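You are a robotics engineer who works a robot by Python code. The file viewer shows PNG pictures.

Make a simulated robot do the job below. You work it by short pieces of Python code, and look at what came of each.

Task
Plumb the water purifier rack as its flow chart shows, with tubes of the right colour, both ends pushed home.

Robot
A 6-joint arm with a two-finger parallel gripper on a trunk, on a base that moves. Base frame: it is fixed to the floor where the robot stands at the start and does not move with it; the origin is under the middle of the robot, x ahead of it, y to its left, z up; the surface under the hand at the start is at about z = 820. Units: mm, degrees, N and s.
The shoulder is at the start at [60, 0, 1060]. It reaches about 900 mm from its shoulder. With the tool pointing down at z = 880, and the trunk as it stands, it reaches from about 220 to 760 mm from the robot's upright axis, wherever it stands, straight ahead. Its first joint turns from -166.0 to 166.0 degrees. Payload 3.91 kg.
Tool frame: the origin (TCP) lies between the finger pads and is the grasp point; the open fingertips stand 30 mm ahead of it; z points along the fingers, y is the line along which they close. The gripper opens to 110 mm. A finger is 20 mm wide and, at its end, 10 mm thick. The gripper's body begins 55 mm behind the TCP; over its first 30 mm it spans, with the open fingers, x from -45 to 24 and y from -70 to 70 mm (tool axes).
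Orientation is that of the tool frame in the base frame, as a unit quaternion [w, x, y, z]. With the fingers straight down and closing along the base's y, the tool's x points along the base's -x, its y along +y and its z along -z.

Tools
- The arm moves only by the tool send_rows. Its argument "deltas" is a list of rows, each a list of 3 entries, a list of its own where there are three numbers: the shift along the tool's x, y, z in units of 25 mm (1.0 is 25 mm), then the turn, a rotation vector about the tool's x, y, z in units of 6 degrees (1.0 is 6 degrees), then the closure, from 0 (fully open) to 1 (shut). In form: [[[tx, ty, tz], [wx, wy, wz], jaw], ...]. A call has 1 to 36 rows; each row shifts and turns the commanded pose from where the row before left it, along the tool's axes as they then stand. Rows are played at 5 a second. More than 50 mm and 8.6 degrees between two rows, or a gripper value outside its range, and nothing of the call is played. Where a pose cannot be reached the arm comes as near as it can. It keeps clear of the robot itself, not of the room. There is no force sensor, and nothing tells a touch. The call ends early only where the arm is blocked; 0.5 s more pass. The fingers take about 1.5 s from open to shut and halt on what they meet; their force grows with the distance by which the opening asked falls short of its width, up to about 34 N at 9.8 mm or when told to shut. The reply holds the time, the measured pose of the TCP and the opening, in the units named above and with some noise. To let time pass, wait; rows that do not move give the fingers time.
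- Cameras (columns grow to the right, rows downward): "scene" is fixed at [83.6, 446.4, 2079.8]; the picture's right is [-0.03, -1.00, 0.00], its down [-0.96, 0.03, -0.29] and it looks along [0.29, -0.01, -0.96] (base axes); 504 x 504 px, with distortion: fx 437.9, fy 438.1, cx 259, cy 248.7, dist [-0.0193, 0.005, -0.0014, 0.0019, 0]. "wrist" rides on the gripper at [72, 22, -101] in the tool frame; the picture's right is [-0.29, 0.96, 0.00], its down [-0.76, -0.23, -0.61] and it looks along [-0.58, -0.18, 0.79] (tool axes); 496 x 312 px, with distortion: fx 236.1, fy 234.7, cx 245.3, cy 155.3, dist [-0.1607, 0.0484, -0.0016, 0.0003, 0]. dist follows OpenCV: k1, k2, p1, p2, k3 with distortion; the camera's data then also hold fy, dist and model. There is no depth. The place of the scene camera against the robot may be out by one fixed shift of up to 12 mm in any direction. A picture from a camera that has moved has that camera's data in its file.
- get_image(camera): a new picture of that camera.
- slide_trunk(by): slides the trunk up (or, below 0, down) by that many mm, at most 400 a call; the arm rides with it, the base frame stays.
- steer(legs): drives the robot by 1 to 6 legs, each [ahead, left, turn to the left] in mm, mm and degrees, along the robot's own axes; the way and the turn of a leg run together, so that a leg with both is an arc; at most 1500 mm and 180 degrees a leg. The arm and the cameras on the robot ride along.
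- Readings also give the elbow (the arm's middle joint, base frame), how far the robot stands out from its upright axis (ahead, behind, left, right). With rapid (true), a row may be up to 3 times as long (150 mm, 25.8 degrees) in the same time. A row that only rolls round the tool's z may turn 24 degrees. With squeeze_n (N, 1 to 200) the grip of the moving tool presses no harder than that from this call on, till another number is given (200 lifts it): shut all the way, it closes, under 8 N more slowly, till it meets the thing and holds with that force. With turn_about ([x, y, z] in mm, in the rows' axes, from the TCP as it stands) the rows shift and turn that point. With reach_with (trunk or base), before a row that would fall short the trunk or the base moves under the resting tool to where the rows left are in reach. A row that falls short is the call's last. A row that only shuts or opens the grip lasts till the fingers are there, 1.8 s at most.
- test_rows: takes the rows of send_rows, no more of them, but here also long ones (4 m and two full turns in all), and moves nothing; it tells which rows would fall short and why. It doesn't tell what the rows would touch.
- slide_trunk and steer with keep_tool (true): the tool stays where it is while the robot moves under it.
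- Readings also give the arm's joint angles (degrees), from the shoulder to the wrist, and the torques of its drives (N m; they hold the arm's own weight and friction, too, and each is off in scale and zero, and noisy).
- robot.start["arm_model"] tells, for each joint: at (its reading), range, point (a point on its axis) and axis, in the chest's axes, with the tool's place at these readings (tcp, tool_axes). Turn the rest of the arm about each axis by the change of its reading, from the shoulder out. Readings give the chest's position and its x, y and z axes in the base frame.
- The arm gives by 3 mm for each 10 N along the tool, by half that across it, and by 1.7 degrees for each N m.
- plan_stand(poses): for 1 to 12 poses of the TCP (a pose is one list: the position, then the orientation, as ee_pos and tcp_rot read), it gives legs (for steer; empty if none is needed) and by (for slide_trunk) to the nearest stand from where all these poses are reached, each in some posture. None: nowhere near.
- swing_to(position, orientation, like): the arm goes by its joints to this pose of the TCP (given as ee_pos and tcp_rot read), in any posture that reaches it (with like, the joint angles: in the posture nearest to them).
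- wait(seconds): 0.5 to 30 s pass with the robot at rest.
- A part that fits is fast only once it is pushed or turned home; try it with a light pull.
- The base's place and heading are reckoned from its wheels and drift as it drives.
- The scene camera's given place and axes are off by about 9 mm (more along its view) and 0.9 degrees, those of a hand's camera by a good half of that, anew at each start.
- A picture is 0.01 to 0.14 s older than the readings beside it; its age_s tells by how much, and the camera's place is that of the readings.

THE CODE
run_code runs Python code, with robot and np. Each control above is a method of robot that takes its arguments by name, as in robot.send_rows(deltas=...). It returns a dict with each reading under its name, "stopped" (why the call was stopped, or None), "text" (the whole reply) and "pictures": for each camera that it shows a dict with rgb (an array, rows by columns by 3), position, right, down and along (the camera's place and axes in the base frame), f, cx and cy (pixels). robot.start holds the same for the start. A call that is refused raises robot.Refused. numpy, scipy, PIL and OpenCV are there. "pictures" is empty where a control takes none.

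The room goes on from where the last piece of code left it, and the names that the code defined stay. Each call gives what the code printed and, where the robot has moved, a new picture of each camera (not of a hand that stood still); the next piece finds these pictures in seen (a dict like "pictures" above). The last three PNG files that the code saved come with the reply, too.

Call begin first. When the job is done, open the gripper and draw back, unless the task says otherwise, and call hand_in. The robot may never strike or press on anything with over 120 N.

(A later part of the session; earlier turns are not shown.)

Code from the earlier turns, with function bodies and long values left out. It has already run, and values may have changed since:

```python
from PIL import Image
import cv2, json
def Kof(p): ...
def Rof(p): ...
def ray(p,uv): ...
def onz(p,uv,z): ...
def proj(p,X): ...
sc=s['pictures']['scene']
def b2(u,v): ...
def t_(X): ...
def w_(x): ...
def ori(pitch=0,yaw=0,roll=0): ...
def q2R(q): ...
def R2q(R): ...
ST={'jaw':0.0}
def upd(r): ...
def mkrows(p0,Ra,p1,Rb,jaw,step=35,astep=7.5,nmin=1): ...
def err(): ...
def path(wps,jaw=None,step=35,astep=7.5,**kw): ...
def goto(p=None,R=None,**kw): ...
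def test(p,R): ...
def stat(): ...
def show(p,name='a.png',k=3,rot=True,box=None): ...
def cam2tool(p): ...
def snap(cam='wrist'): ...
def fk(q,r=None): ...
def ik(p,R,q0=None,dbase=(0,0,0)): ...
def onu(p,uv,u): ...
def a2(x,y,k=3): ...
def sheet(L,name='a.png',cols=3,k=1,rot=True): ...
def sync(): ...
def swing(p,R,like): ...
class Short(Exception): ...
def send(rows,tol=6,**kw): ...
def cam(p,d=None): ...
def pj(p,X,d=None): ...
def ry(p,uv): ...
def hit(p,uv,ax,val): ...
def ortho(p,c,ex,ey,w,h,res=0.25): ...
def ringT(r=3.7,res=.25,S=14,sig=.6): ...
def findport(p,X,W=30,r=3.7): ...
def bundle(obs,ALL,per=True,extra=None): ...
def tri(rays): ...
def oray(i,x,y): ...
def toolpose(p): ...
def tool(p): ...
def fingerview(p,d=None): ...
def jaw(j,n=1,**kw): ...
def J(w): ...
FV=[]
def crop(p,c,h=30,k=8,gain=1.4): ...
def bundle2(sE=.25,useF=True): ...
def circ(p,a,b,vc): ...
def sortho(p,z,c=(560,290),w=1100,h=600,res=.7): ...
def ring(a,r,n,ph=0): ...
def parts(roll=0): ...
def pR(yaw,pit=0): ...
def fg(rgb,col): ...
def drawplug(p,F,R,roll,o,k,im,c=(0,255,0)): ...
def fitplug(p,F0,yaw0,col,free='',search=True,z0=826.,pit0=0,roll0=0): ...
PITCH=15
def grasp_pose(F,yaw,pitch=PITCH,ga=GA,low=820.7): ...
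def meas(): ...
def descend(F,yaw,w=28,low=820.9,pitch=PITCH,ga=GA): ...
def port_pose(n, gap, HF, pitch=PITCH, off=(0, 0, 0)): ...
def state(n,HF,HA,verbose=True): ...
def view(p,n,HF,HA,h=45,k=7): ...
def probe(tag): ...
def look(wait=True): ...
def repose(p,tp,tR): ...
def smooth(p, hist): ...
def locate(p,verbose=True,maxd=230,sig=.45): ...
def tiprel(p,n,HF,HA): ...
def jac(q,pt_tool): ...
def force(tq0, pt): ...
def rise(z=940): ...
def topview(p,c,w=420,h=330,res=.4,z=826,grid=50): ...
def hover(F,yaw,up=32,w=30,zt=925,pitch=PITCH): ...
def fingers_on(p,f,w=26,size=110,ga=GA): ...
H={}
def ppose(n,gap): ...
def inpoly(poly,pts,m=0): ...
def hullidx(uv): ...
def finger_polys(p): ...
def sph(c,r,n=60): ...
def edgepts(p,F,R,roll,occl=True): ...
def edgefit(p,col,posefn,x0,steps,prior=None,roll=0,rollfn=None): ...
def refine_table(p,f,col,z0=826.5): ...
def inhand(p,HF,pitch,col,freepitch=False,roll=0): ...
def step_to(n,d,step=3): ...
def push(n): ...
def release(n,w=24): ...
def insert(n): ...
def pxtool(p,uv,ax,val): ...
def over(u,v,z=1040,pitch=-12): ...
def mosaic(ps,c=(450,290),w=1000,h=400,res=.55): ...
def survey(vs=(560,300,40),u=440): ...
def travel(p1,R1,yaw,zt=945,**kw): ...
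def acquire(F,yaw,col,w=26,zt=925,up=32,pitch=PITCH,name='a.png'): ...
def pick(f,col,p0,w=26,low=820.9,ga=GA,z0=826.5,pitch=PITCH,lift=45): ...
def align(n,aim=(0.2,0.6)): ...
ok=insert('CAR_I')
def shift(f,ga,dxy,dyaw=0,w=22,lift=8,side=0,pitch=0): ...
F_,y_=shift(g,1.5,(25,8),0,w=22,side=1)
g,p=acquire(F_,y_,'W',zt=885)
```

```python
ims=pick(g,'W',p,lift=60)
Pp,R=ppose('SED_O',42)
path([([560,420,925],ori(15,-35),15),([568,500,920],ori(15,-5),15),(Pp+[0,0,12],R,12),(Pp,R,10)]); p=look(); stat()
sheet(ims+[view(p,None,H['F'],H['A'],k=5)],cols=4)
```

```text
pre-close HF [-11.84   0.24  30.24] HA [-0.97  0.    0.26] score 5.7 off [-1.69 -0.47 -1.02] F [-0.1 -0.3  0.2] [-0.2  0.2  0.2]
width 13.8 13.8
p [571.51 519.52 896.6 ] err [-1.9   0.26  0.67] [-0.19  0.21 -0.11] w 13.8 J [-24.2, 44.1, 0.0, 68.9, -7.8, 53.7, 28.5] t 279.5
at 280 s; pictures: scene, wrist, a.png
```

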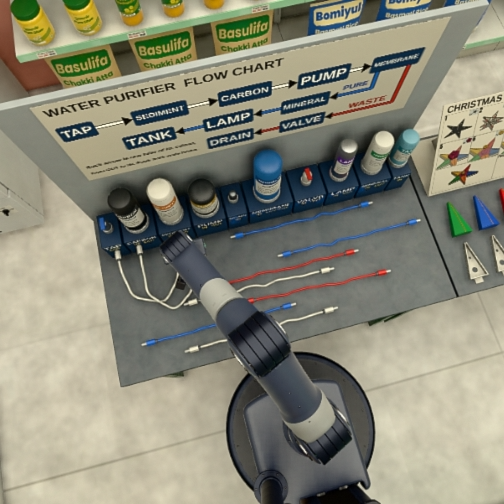

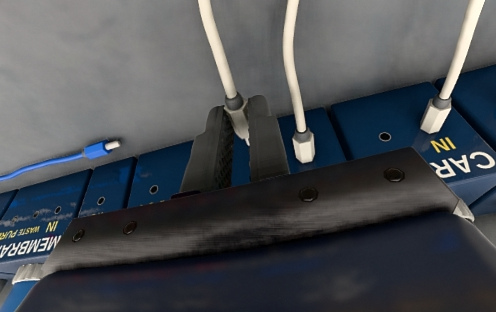

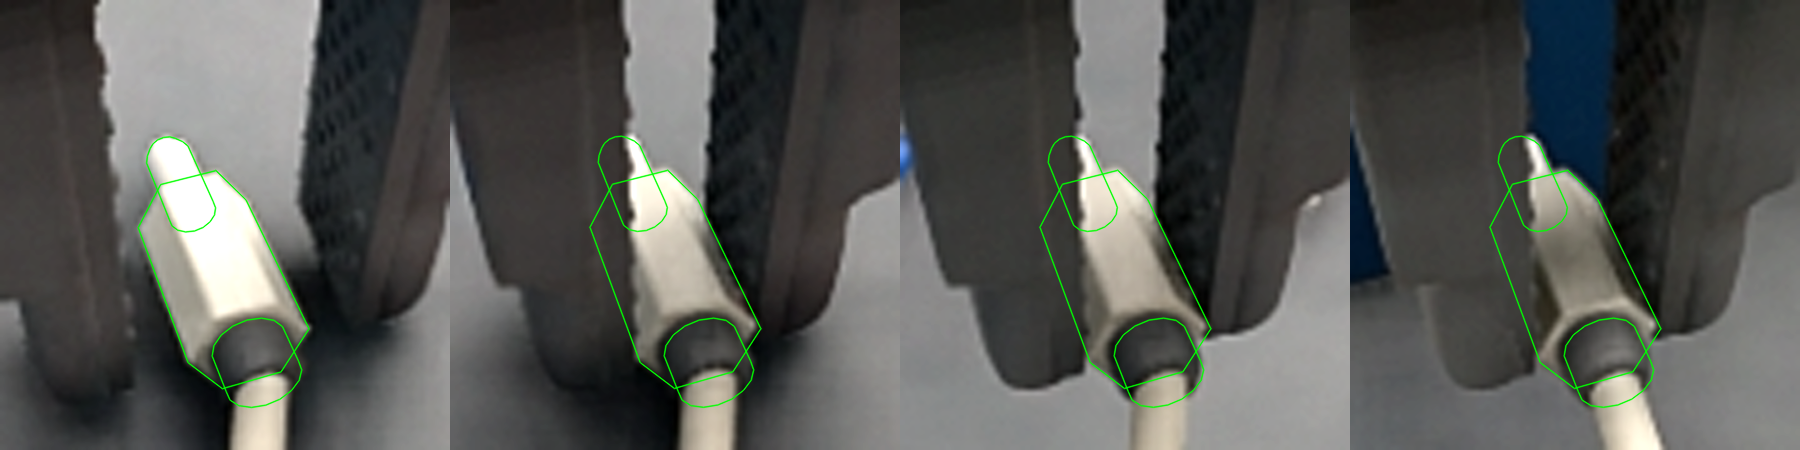

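```python
ok=insert('SED_O')
if ok: ps=survey((560,300,40),460)
```

```text
in hand [-12.75   0.27  30.49] [0.94 0.27] 4.35 w 13.8
  ports [('CAR_O', [-0.2, 0.0]), ('PUM_I', [-0.5, 0.0]), ('PUM_O', [-0.8, 0.0])]
tip [-5.16 -0.16  0.41]
tip [-3.31  0.41  0.34]
  cmd 2.0 tip [ 2.8 -0.   0.5] F [-0.2 -0.1  1. ] w 13.8
  cmd 5.0 tip [4.2 0.  0.7] F [ 2.2 -0.3 -1.3] w 13.8
  cmd 8.0 tip [7.6 0.2 0.9] F [ 2.9  0.5 -1.3] w 13.8
  cmd 13.0 tip [9.8 0.2 0.8] F [ 7.3  0.6 -0.1] w 13.8
  cmd 17.0 tip [11.3  0.2  0.9] F [12.3 -0.2 -0.4] w 13.8
  cmd 20.0 tip [15.   0.1  0.9] F [ 9.7  0.6 -0.3] w 13.8
  cmd 23.0 tip [15.1  0.2  0.7] F [16.8  0.9 -1.2] w 13.8
  cmd 25.0 tip [15.1  0.1  0.7] F [22.8  2.2 -3. ] w 13.8
slip [-0.15  0.3 ] depth 15.0
  cmd 15.1 tip [15.2  0.2  0.7] F [1.7 0.3 0.8] w 13.8
  cmd 12.6 tip [15.1  0.1  0.8] F [-5.4 -0.5  1.1] w 13.8
  cmd 15.6 tip [15.1  0.   0.7] F [-1.4  0.5 -0.3] w 13.8
SED_O {'depth': np.float64(15.0), 'push': np.float64(22.8), 'pull': np.float64(-5.4), 'ok': np.True_}
at 306 s; pictures: scene, wrist, b.png, a.png
```

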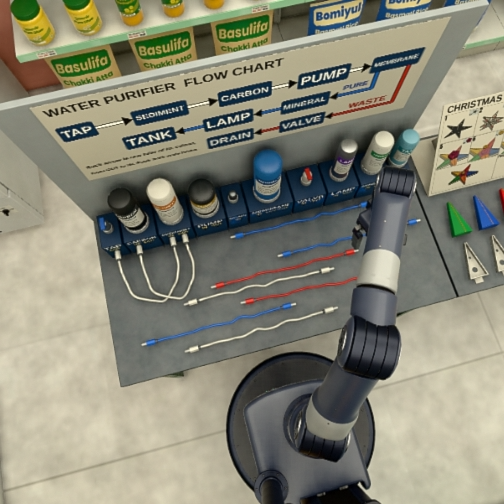

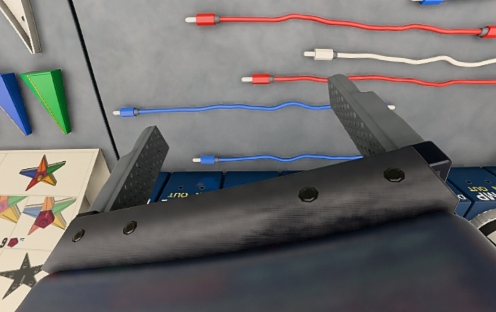

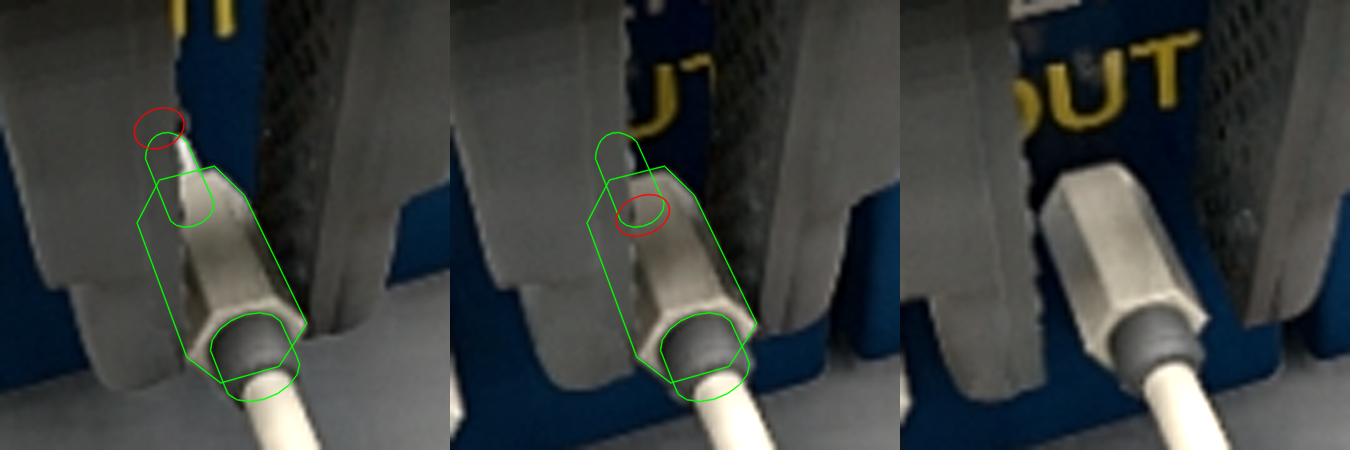

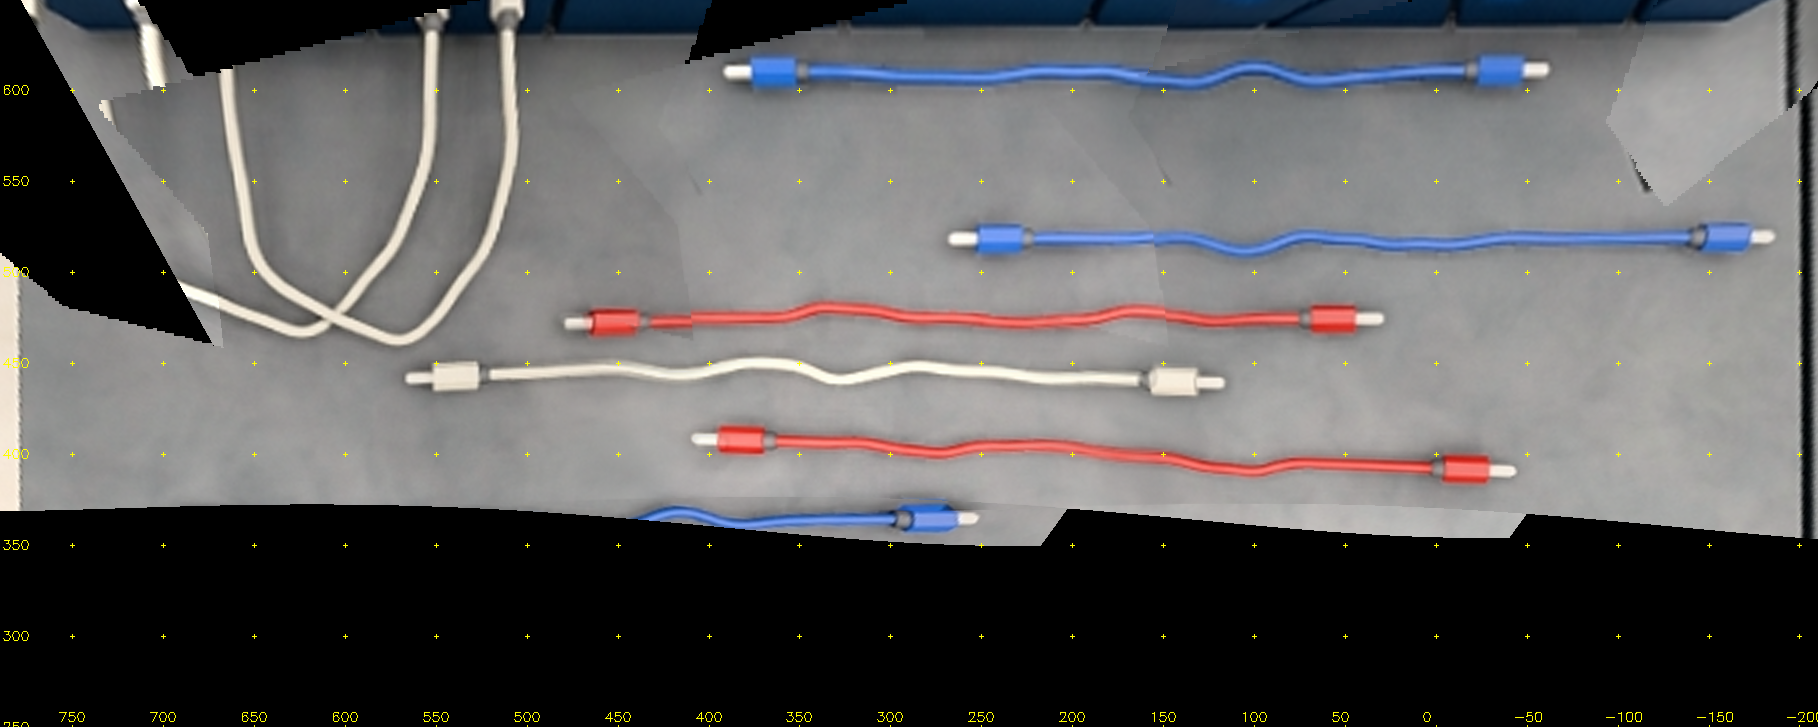

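```python
q=FV[2]; tp,tR=tool(q)
im,G=ortho(q,tp+tR@[10,0,-10],tR@[0,1,0],tR@[0,0,1],110,100,.125); im=np.clip(im*1.5,0,255).astype(np.uint8)
for y in range(-50,51,10): cv2.line(im,(int(440+y*8),0),(int(440+y*8),800),(255,0,0),1); cv2.putText(im,str(y),(int(440+y*8),790),0,.5,(255,0,0),1)
for z in range(-50,31,10): cv2.putText(im,str(z),(0,int(400+(z+10)*8)),0,.5,(255,0,0),1)
Image.fromarray(im).save('a.png'); print(q['w'])
```

```text
39.8
at 306 s; pictures: a.png
```

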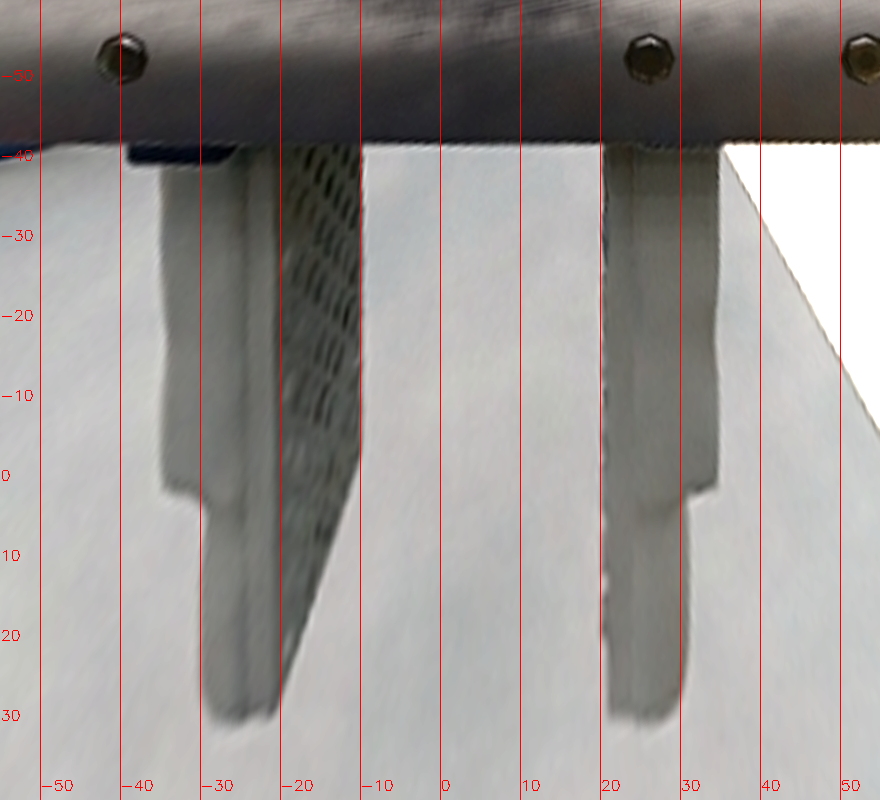

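```python
R=ori(0,-90)
travel([572,-2,895],R,-90,jaw=J(76)); p=look(); stat()
Image.fromarray(topview(p,(590,-10),160,130,.17,z=823.2,grid=10)).save('a.png')
```

```text
p [571.4   -3.25 893.7 ] err [-0.6  -1.25 -1.3 ] [-0.05  0.25 -0.15] w 75.7 J [30.0, 56.5, 0.0, 45.1, -0.2, 78.6, 60.9] t 311.1
at 311 s; pictures: scene, wrist, a.png
```

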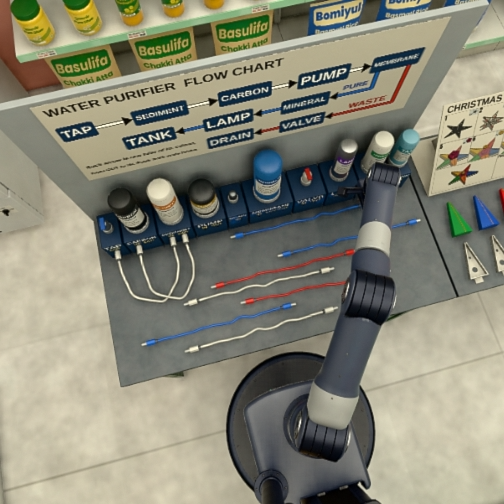

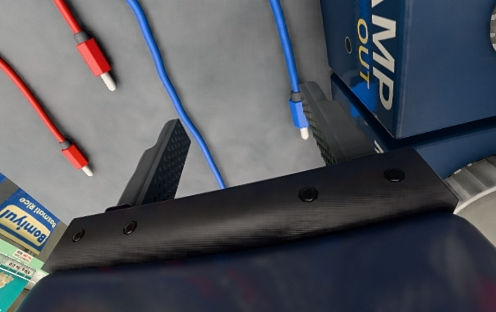

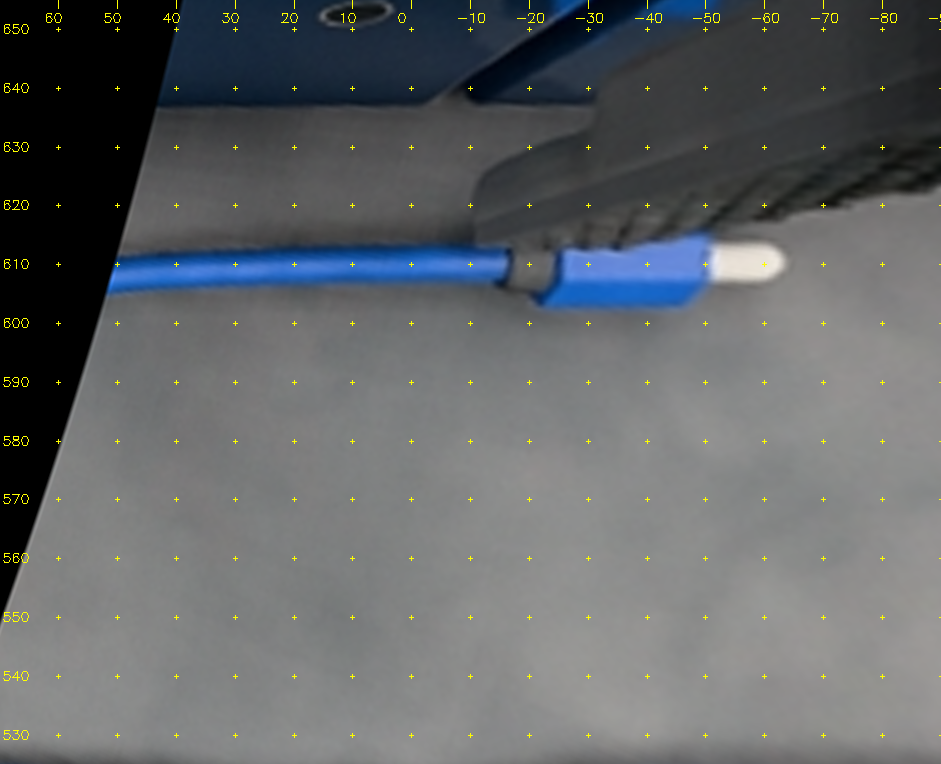

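```python
def hook(u_in,v,u_to,w=76):
    uu=u_in-w/2
    goto([uu,v,868],step=10); p=look(); tq0=p['tq']
    goto([uu,v,852.3],step=5); p=look(); Fo=force(tq0,np.array([0,0,30.])); print('F',Fo.round(1),ST['p'])
    if np.linalg.norm(Fo)>5: goto([uu,v,890]); raise Short('touch')
    goto([uu-4,v,852.3],step=4); jaw(J(40)); goto([u_to,v,852.3],step=5); jaw(J(9)); jaw(J(22)); goto([u_to,v,890],step=15)
hook(616.5,-3,560)
p=look(); i1=topview(p,(580,-10),160,130,.2,z=825,grid=10)
travel([571,333,895],ori(0,90),90,jaw=J(76)); p=look(); stat()
sheet([i1,topview(p,(590,350),160,130,.2,z=823.2,grid=10)],cols=2,rot=False)
```

```text
F [-0.  -0.  -0.1] [576.78  -2.12 852.8 ]
p [568.81 332.61 894.9 ] err [-2.19 -0.39 -0.1 ] [-0.38  0.29 -0.15] w 75.5 J [-3.4, 44.0, 0.0, 68.0, -0.2, 68.1, -85.9] t 327.2
at 327 s; pictures: scene, wrist, a.png
```

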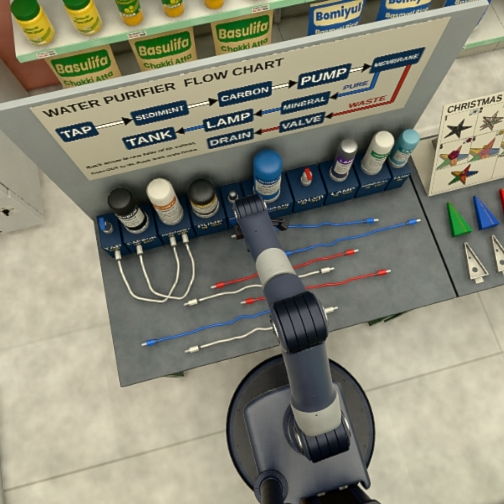

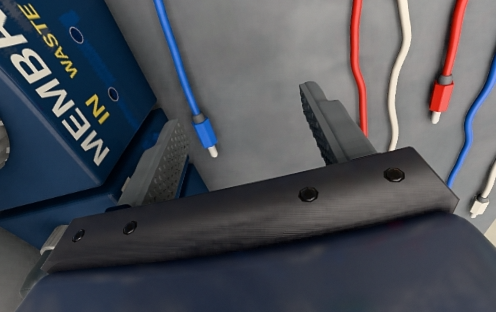

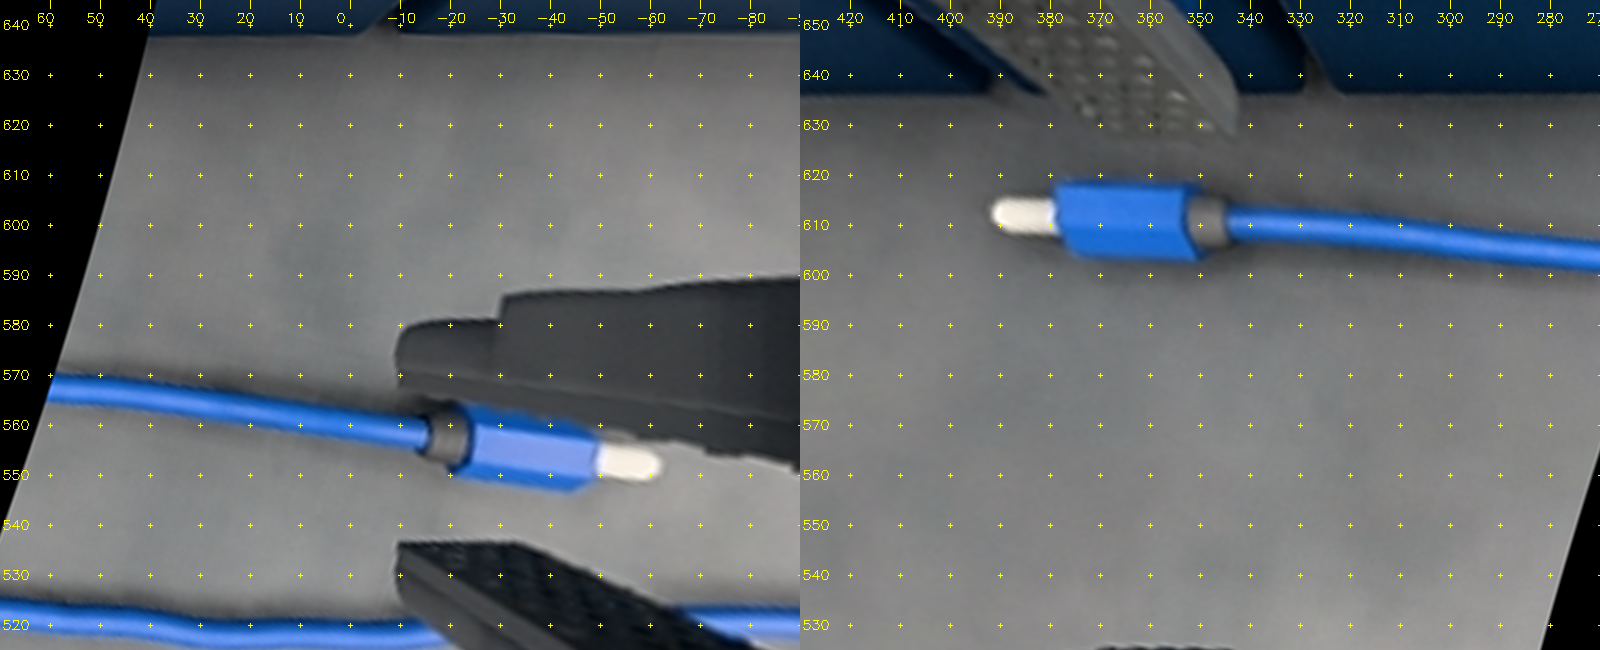

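```python
hook(615.3,305,562)
goto([562,305,851.8],step=10); jaw(J(2.5)); print(ST['w'])
path([([562,305,855],None,4),([562,415,855],None,12),([562,415,852],None,4)]); jaw(J(22)); goto([562,415,900],step=15)
ps=survey((450,200,-20),470)
```

```text
F [-0.2  0.1  0.1] [576.03 305.   851.9 ]
5.5
at 352 s; pictures: scene, wrist, a.png
```

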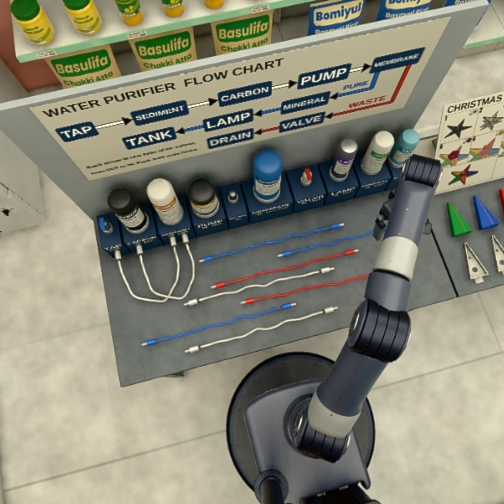

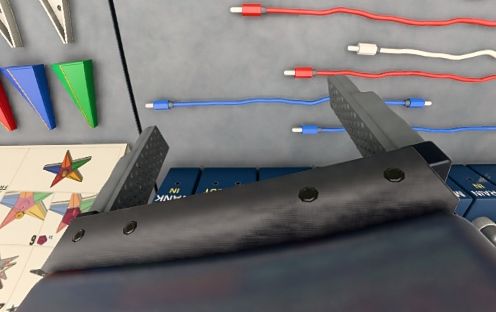

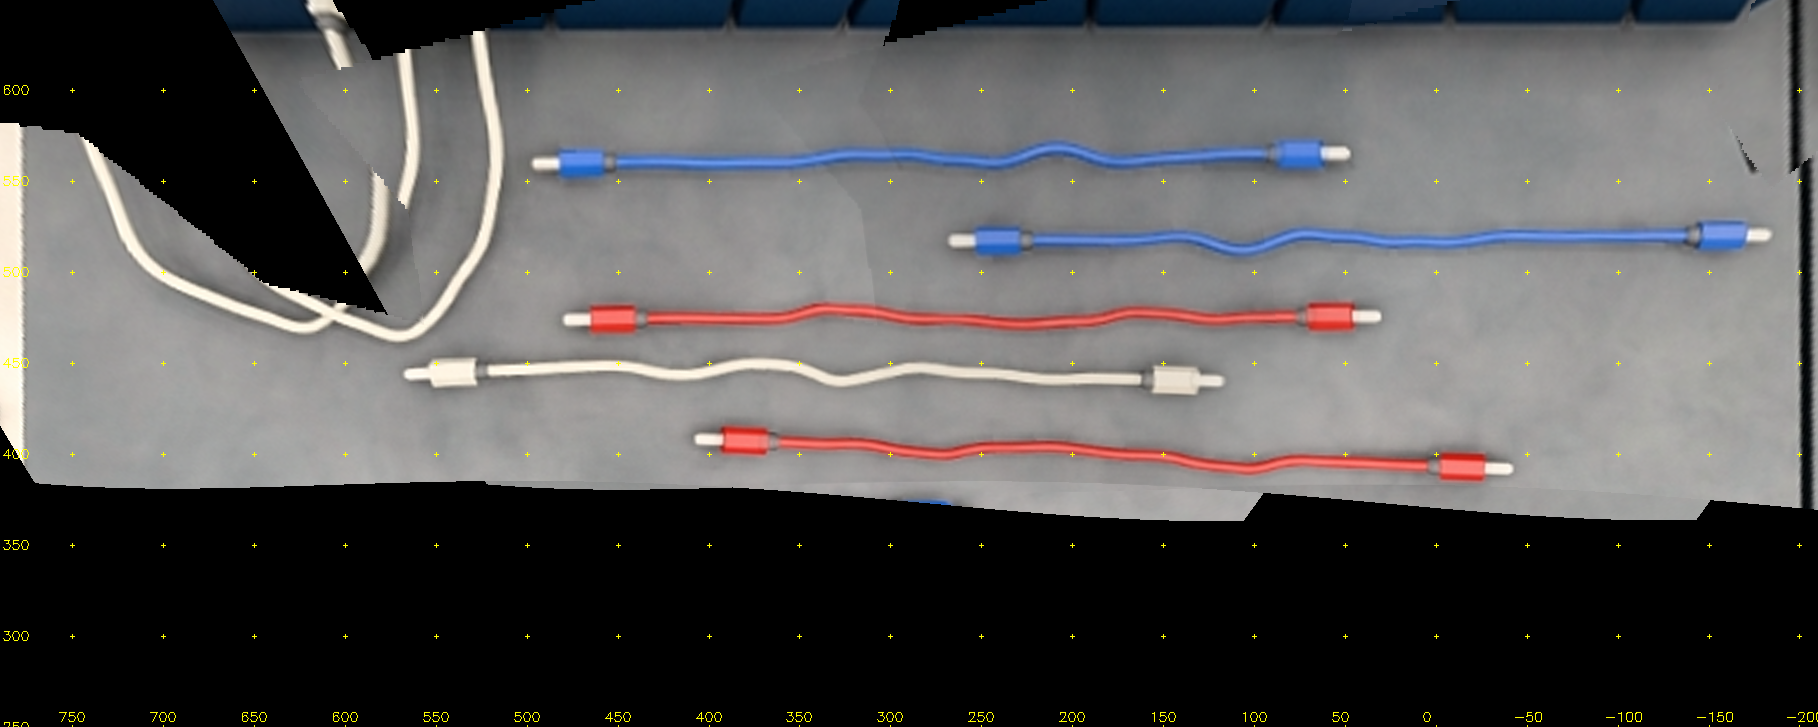

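```python
def hover(F,yaw,up=32,w=30,zt=925,pitch=PITCH):
    Pp,R=grasp_pose([F[0],F[1],826.5],yaw,pitch); travel(Pp+[0,0,up],R,yaw,zt=zt,jaw=J(w)); return look()
print(t_(onz(sc,(430,195),820)), ik(*port_pose('TAN_I',-10,np.array([-12,0,30.]))))
g,p=acquire([520,-170],-90,'B')
```

```text
[ 580.69 -239.42  820.  ] (array([ 40.,  80.,   0.,  -1.,   9.,  89., -38.]), np.float64(0.0))
region [ 520.91 -168.15  826.5 ] -90.0 392 edge [ 521.03 -167.84  826.5 ] -89.9 5.77
at 357 s; pictures: scene, wrist, a.png
```

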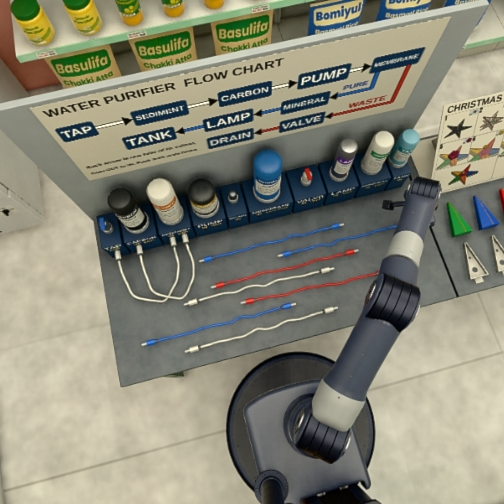

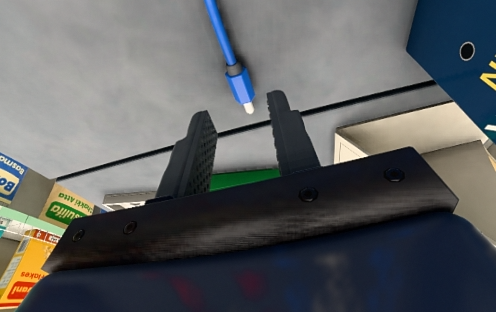

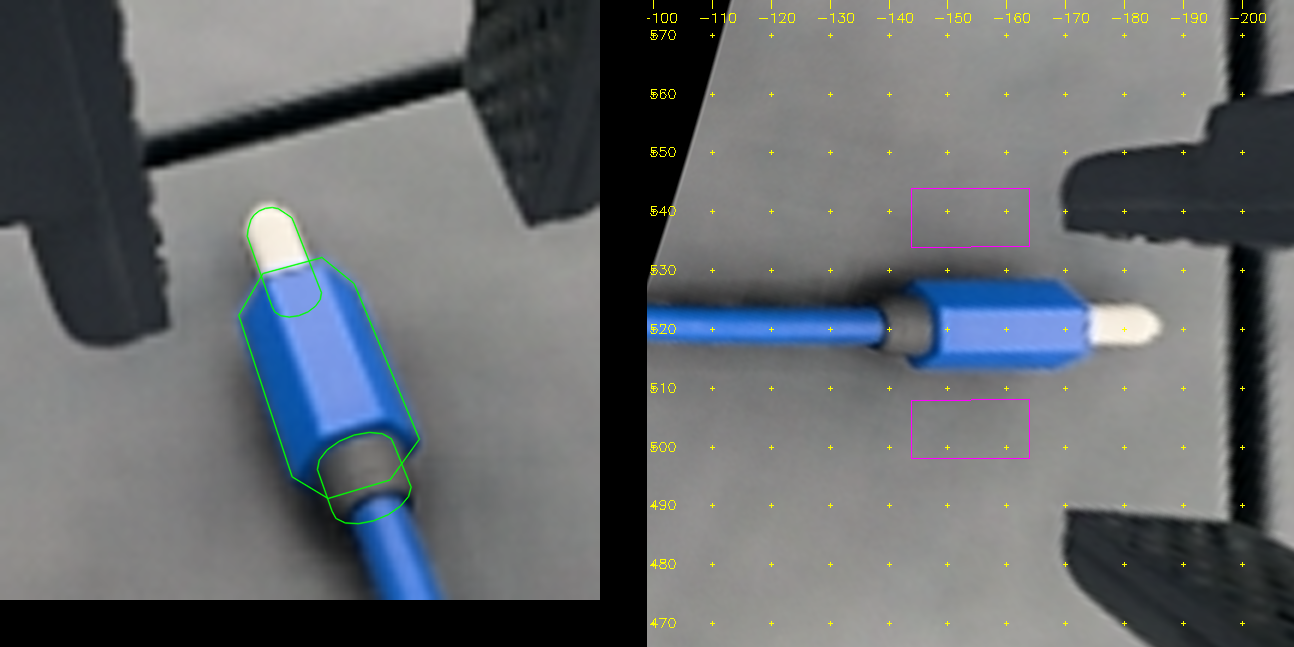

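```python
print(ik(*port_pose('TAN_I',-10,np.array([-12,0,30.]),19),q0=[40,70,0,20,9,70,-38]))
ims=pick(g,'B',p,lift=55,pitch=19)
Pp,R=ppose('TAN_I',42)
path([([560,-140,912],ori(19,-70),15),([570,-138,905],ori(19,-20),15),(Pp,R,10)]); p=look(); stat()
sheet(ims+[view(p,None,H['F'],H['A'],k=5)],cols=4)
```

```text
(array([ 40.,  73.,  -0.,  14.,  12.,  78., -41.]), np.float64(0.0))
pre-close HF [-13.42  -0.48  32.57] HA [-0.95 -0.01  0.33] score 5.4 off [-2.14 -0.13 -0.61] F [-0.   0.  -0.2] [-0.2  0.1  0.2]
width 13.3 13.3
p [ 569.43 -139.03  895.2 ] err [-3.08 -1.36 -1.1 ] [-0.1  -0.1  -0.15] w 13.3 J [43.7, 61.8, 0.0, 36.6, 13.9, 67.9, -46.9] t 369.3
at 370 s; pictures: scene, wrist, a.png
```

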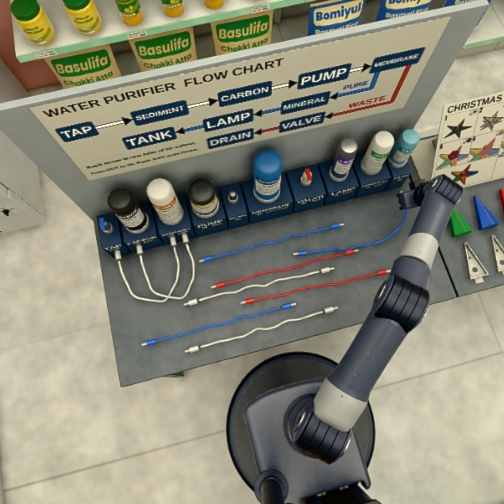

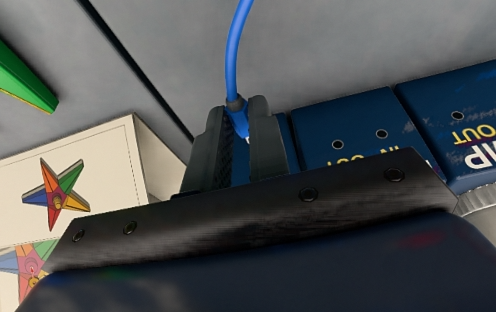

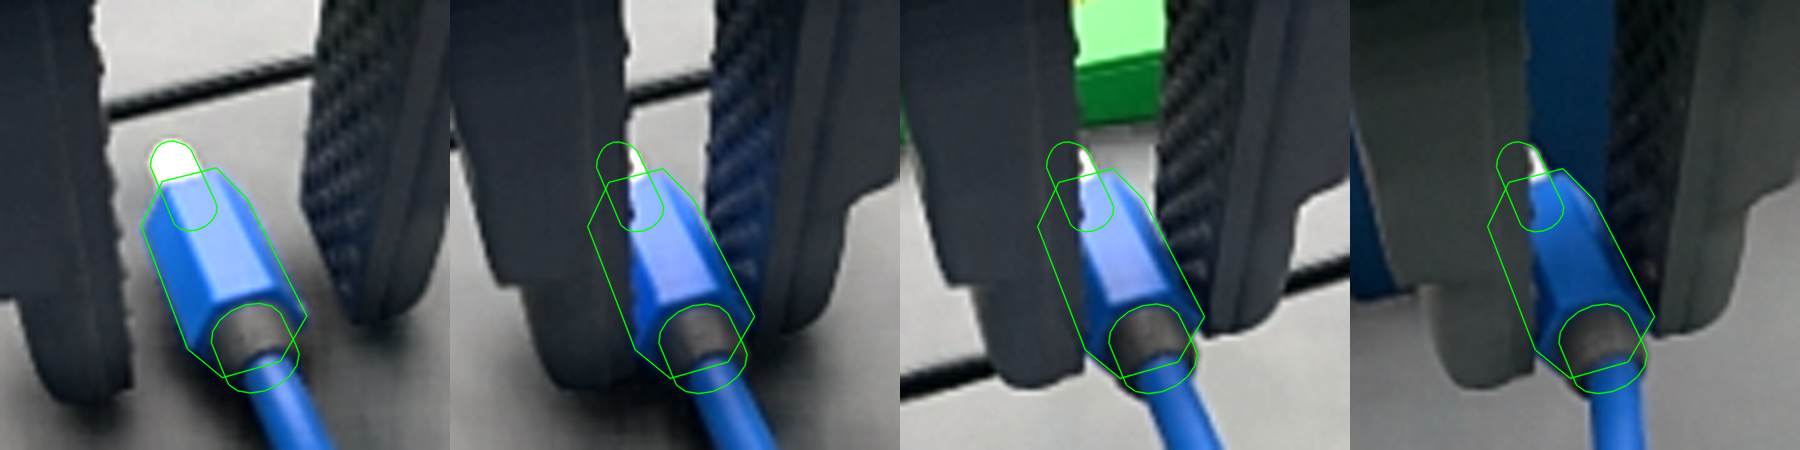

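```python
ok=insert('TAN_I')
if ok:
    p=over(490,130,1000,-8); Image.fromarray(topview(p,(510,130),500,300)).save('a.png')
```

```text
in hand [-13.08   0.47  32.45] [-0.36  0.47] 3.82 w 13.3
  ports [('LAM_O', [-1.5, 0.0]), ('MIN_I', [-1.0, 0.0]), ('MIN_O', [-0.8, 0.0])]
tip [-4.74 -0.27  0.59]
tip [-3.17  0.15  0.72]
  cmd 2.0 tip [2.  0.5 1.5] F [-0.2  0.2  0.2] w 13.3
  cmd 5.0 tip [4.2 0.5 1.1] F [ 2.8 -0.2 -0.5] w 13.3
  cmd 8.0 tip [7.3 0.5 0.7] F [ 2.8 -0.4 -0.1] w 13.3
  cmd 13.0 tip [9.7 0.4 1. ] F [ 8.1 -1.7 -0.8] w 13.3
  cmd 17.0 tip [13.1  0.8  0.7] F [ 9.4 -2.2  0.3] w 13.3
  cmd 20.0 tip [14.7  0.4  1. ] F [11.6 -2.4 -0.2] w 13.3
  cmd 23.0 tip [14.8  0.3  1. ] F [18.6 -2.4  0.1] w 13.3
  cmd 25.0 tip [15.   0.4  0.8] F [20.8 -2.7  0.8] w 13.3
slip [-0.06  0.49] depth 14.9
  cmd 15.0 tip [15.   0.4  0.9] F [-3.9 -1.7  1.8] w 13.3
  cmd 12.5 tip [15.1  0.5  0.7] F [-7.9 -0.5  2.5] w 13.3
  cmd 15.5 tip [15.   0.4  0.9] F [-0.9 -1.3  1.8] w 13.3
TAN_I {'depth': np.float64(14.9), 'push': np.float64(20.8), 'pull': np.float64(-7.9), 'ok': np.True_}
at 396 s; pictures: scene, wrist, b.png, a.png
```

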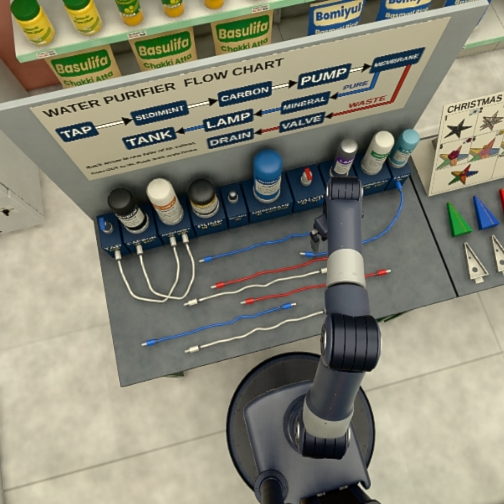

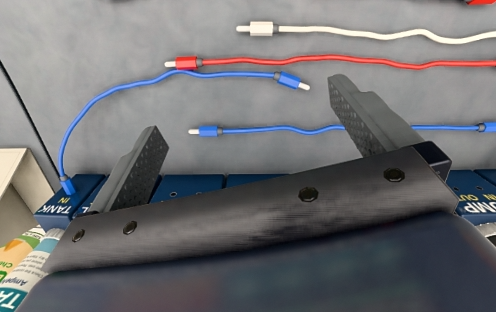

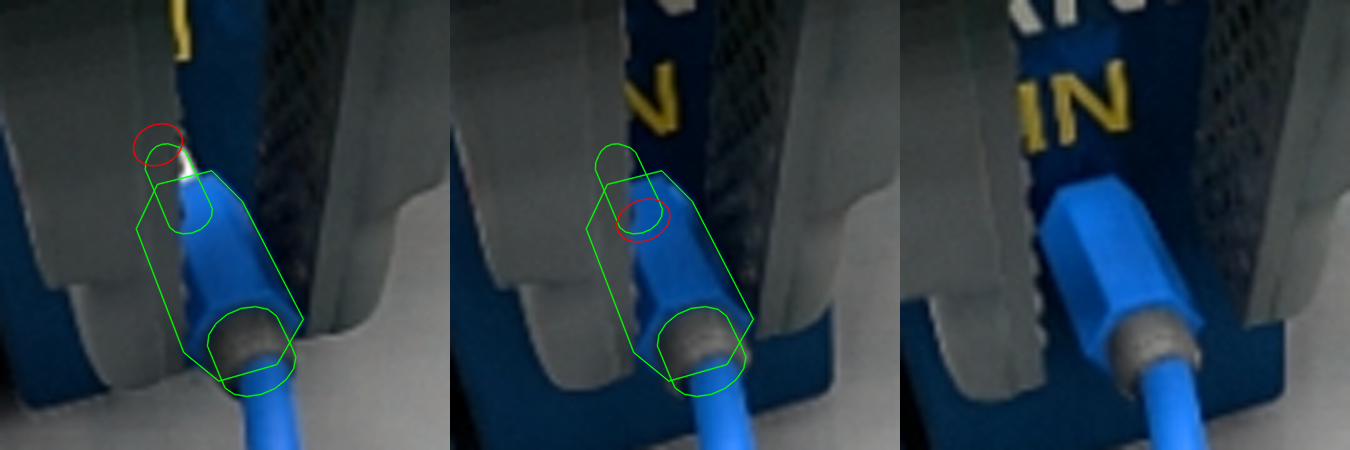

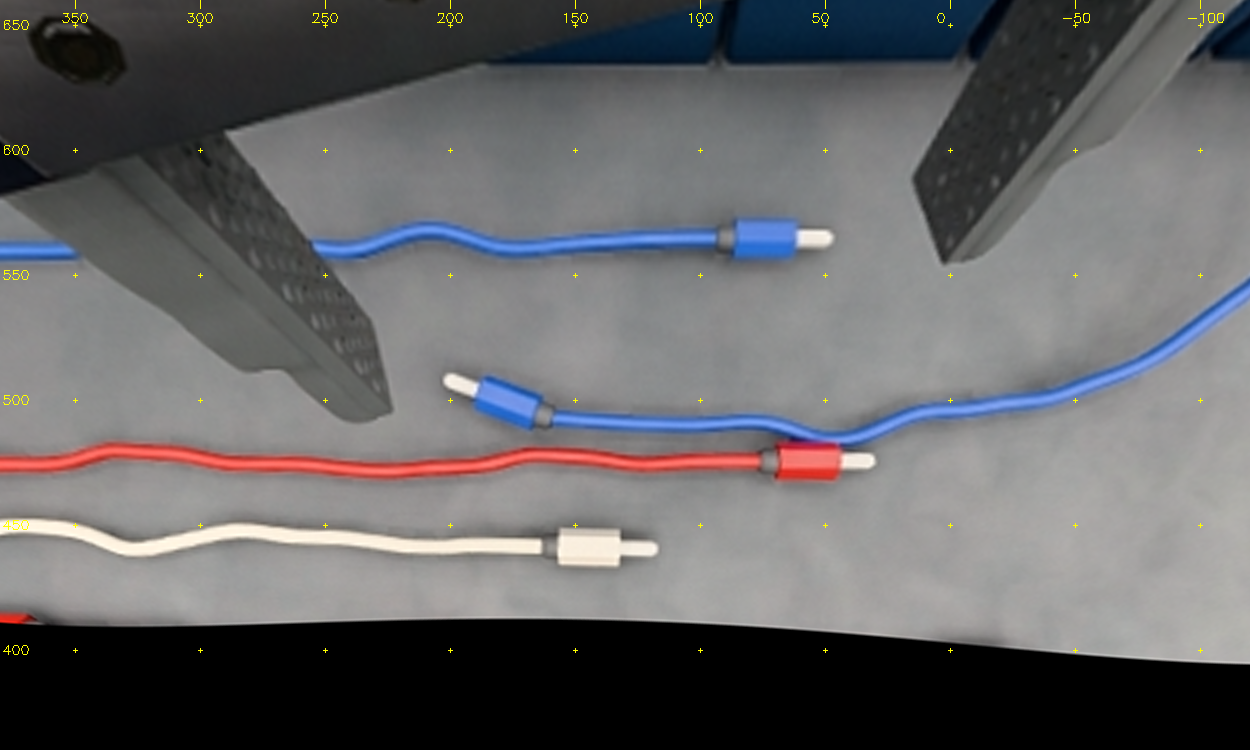

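```python
g,p=acquire([503,188],68,'B'); 
Image.fromarray(fingers_on(p,g,22,ga=2)).save('b.png')
```

```text
region [503.24 188.46 826.5 ] 69.0 396 edge [503.14 188.35 826.5 ] 68.9 5.94
at 400 s; pictures: scene, wrist, a.png, b.png
```

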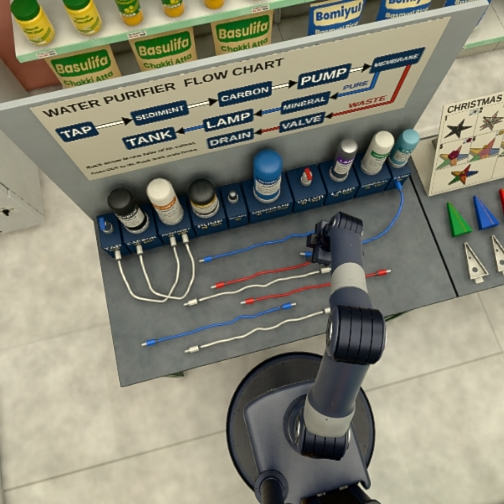

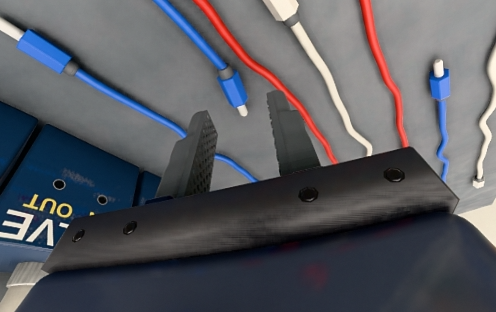

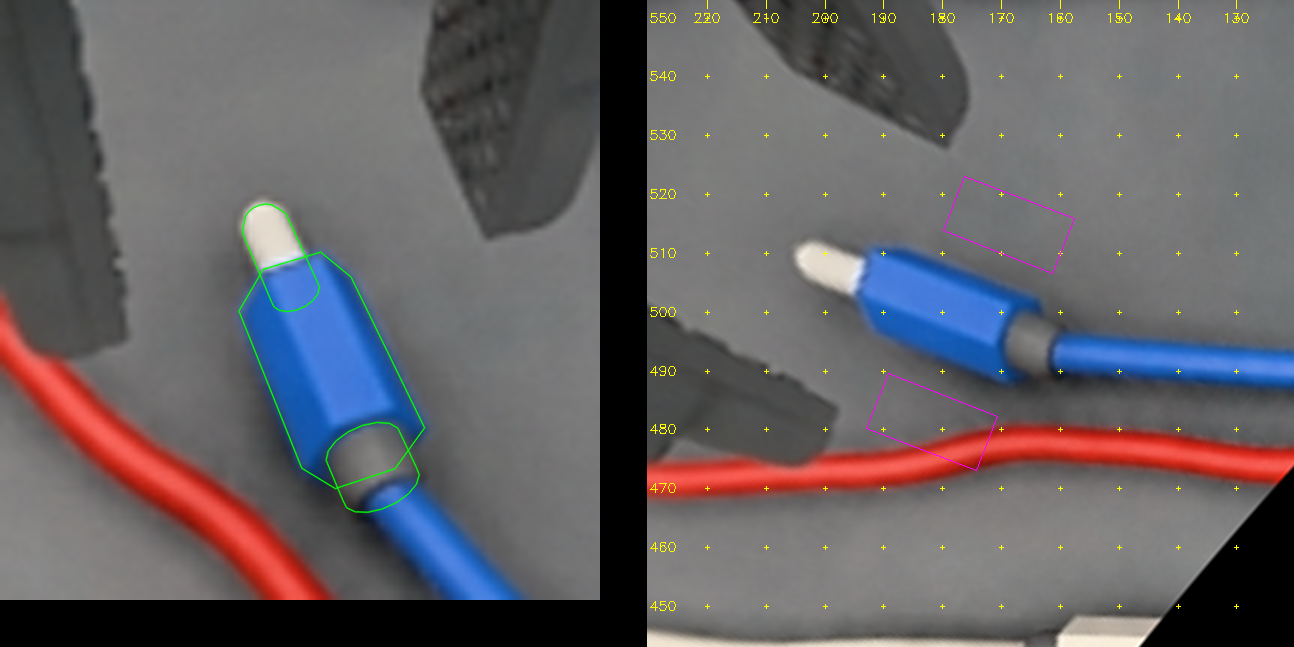

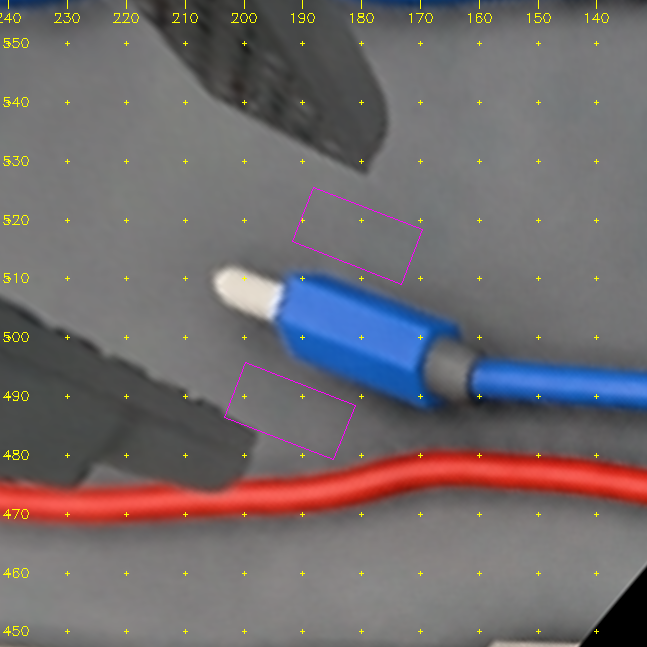

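```python
F_,y_=shift(g,1.5,(21,-6),0,w=22,side=-1)
g,p=acquire(F_,y_,'B',zt=885)
```

```text
F down [0.  0.  0.2] [-0.14 -0.03 -0.8 ]
w 13.9
region [520.57 184.35 826.5 ] 73.1 392 edge [520.52 184.32 826.5 ] 73.0 6.19
at 408 s; pictures: scene, wrist, a.png
```

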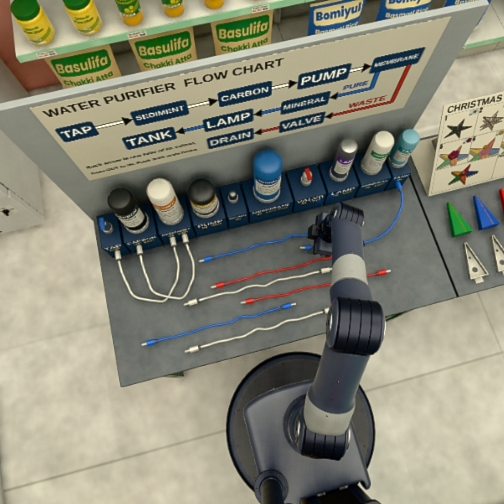

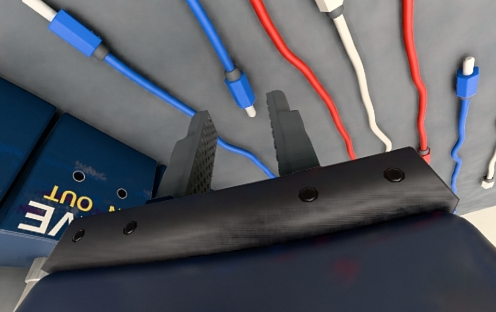

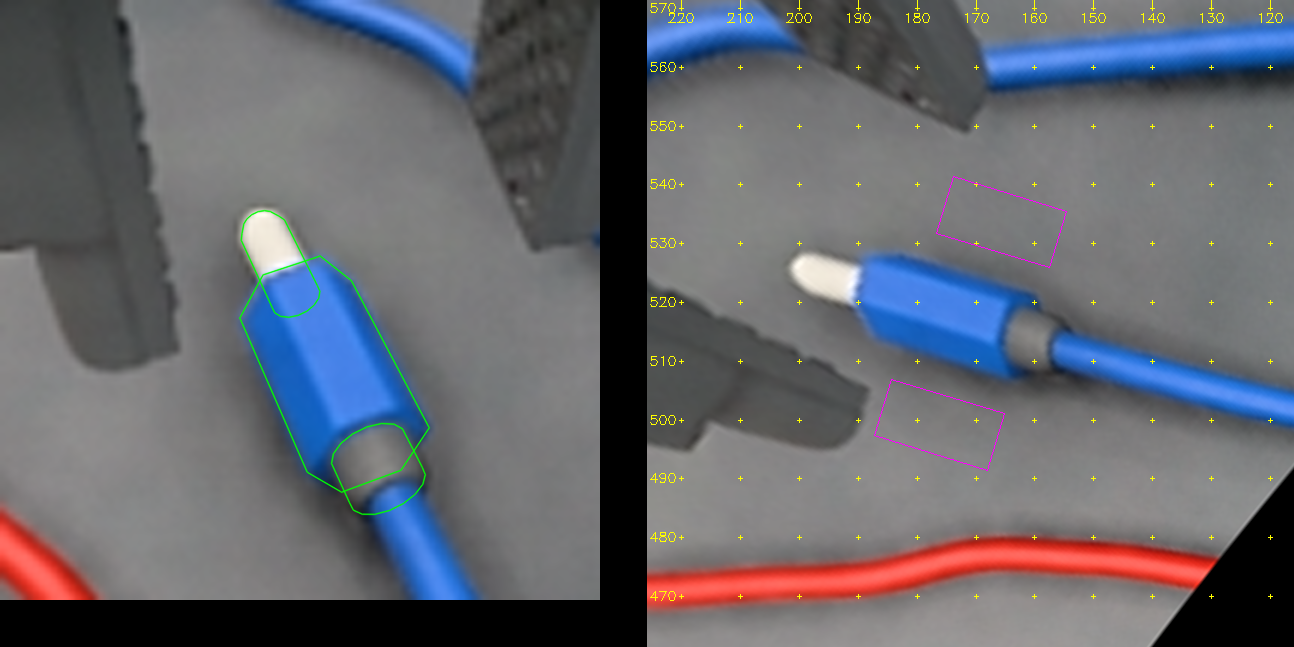

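```python
ims=pick(g,'B',p,lift=60)
Pp,R=ppose('LAM_O',42)
path([([560,110,920],ori(15,45),15),([570,45,912],ori(15,10),15),(Pp,R,10)]); p=look(); stat()
sheet(ims+[view(p,None,H['F'],H['A'],k=5)],cols=4)
```

```text
pre-close HF [-14.2    0.52  30.6 ] HA [-0.97 -0.    0.26] score 5.6 off [-1.96  0.02 -0.48] F [-0.2 -0.   0.8] [ 0.   0.1 -0.3]
width 13.4 13.4
p [571.53  23.29 895.7 ] err [-1.88 -1.32 -0.03] [0.02 0.19 0.03] w 13.4 J [30.2, 47.4, 0.0, 63.1, 8.7, 56.7, -33.8] t 420.6
at 421 s; pictures: scene, wrist, a.png
```

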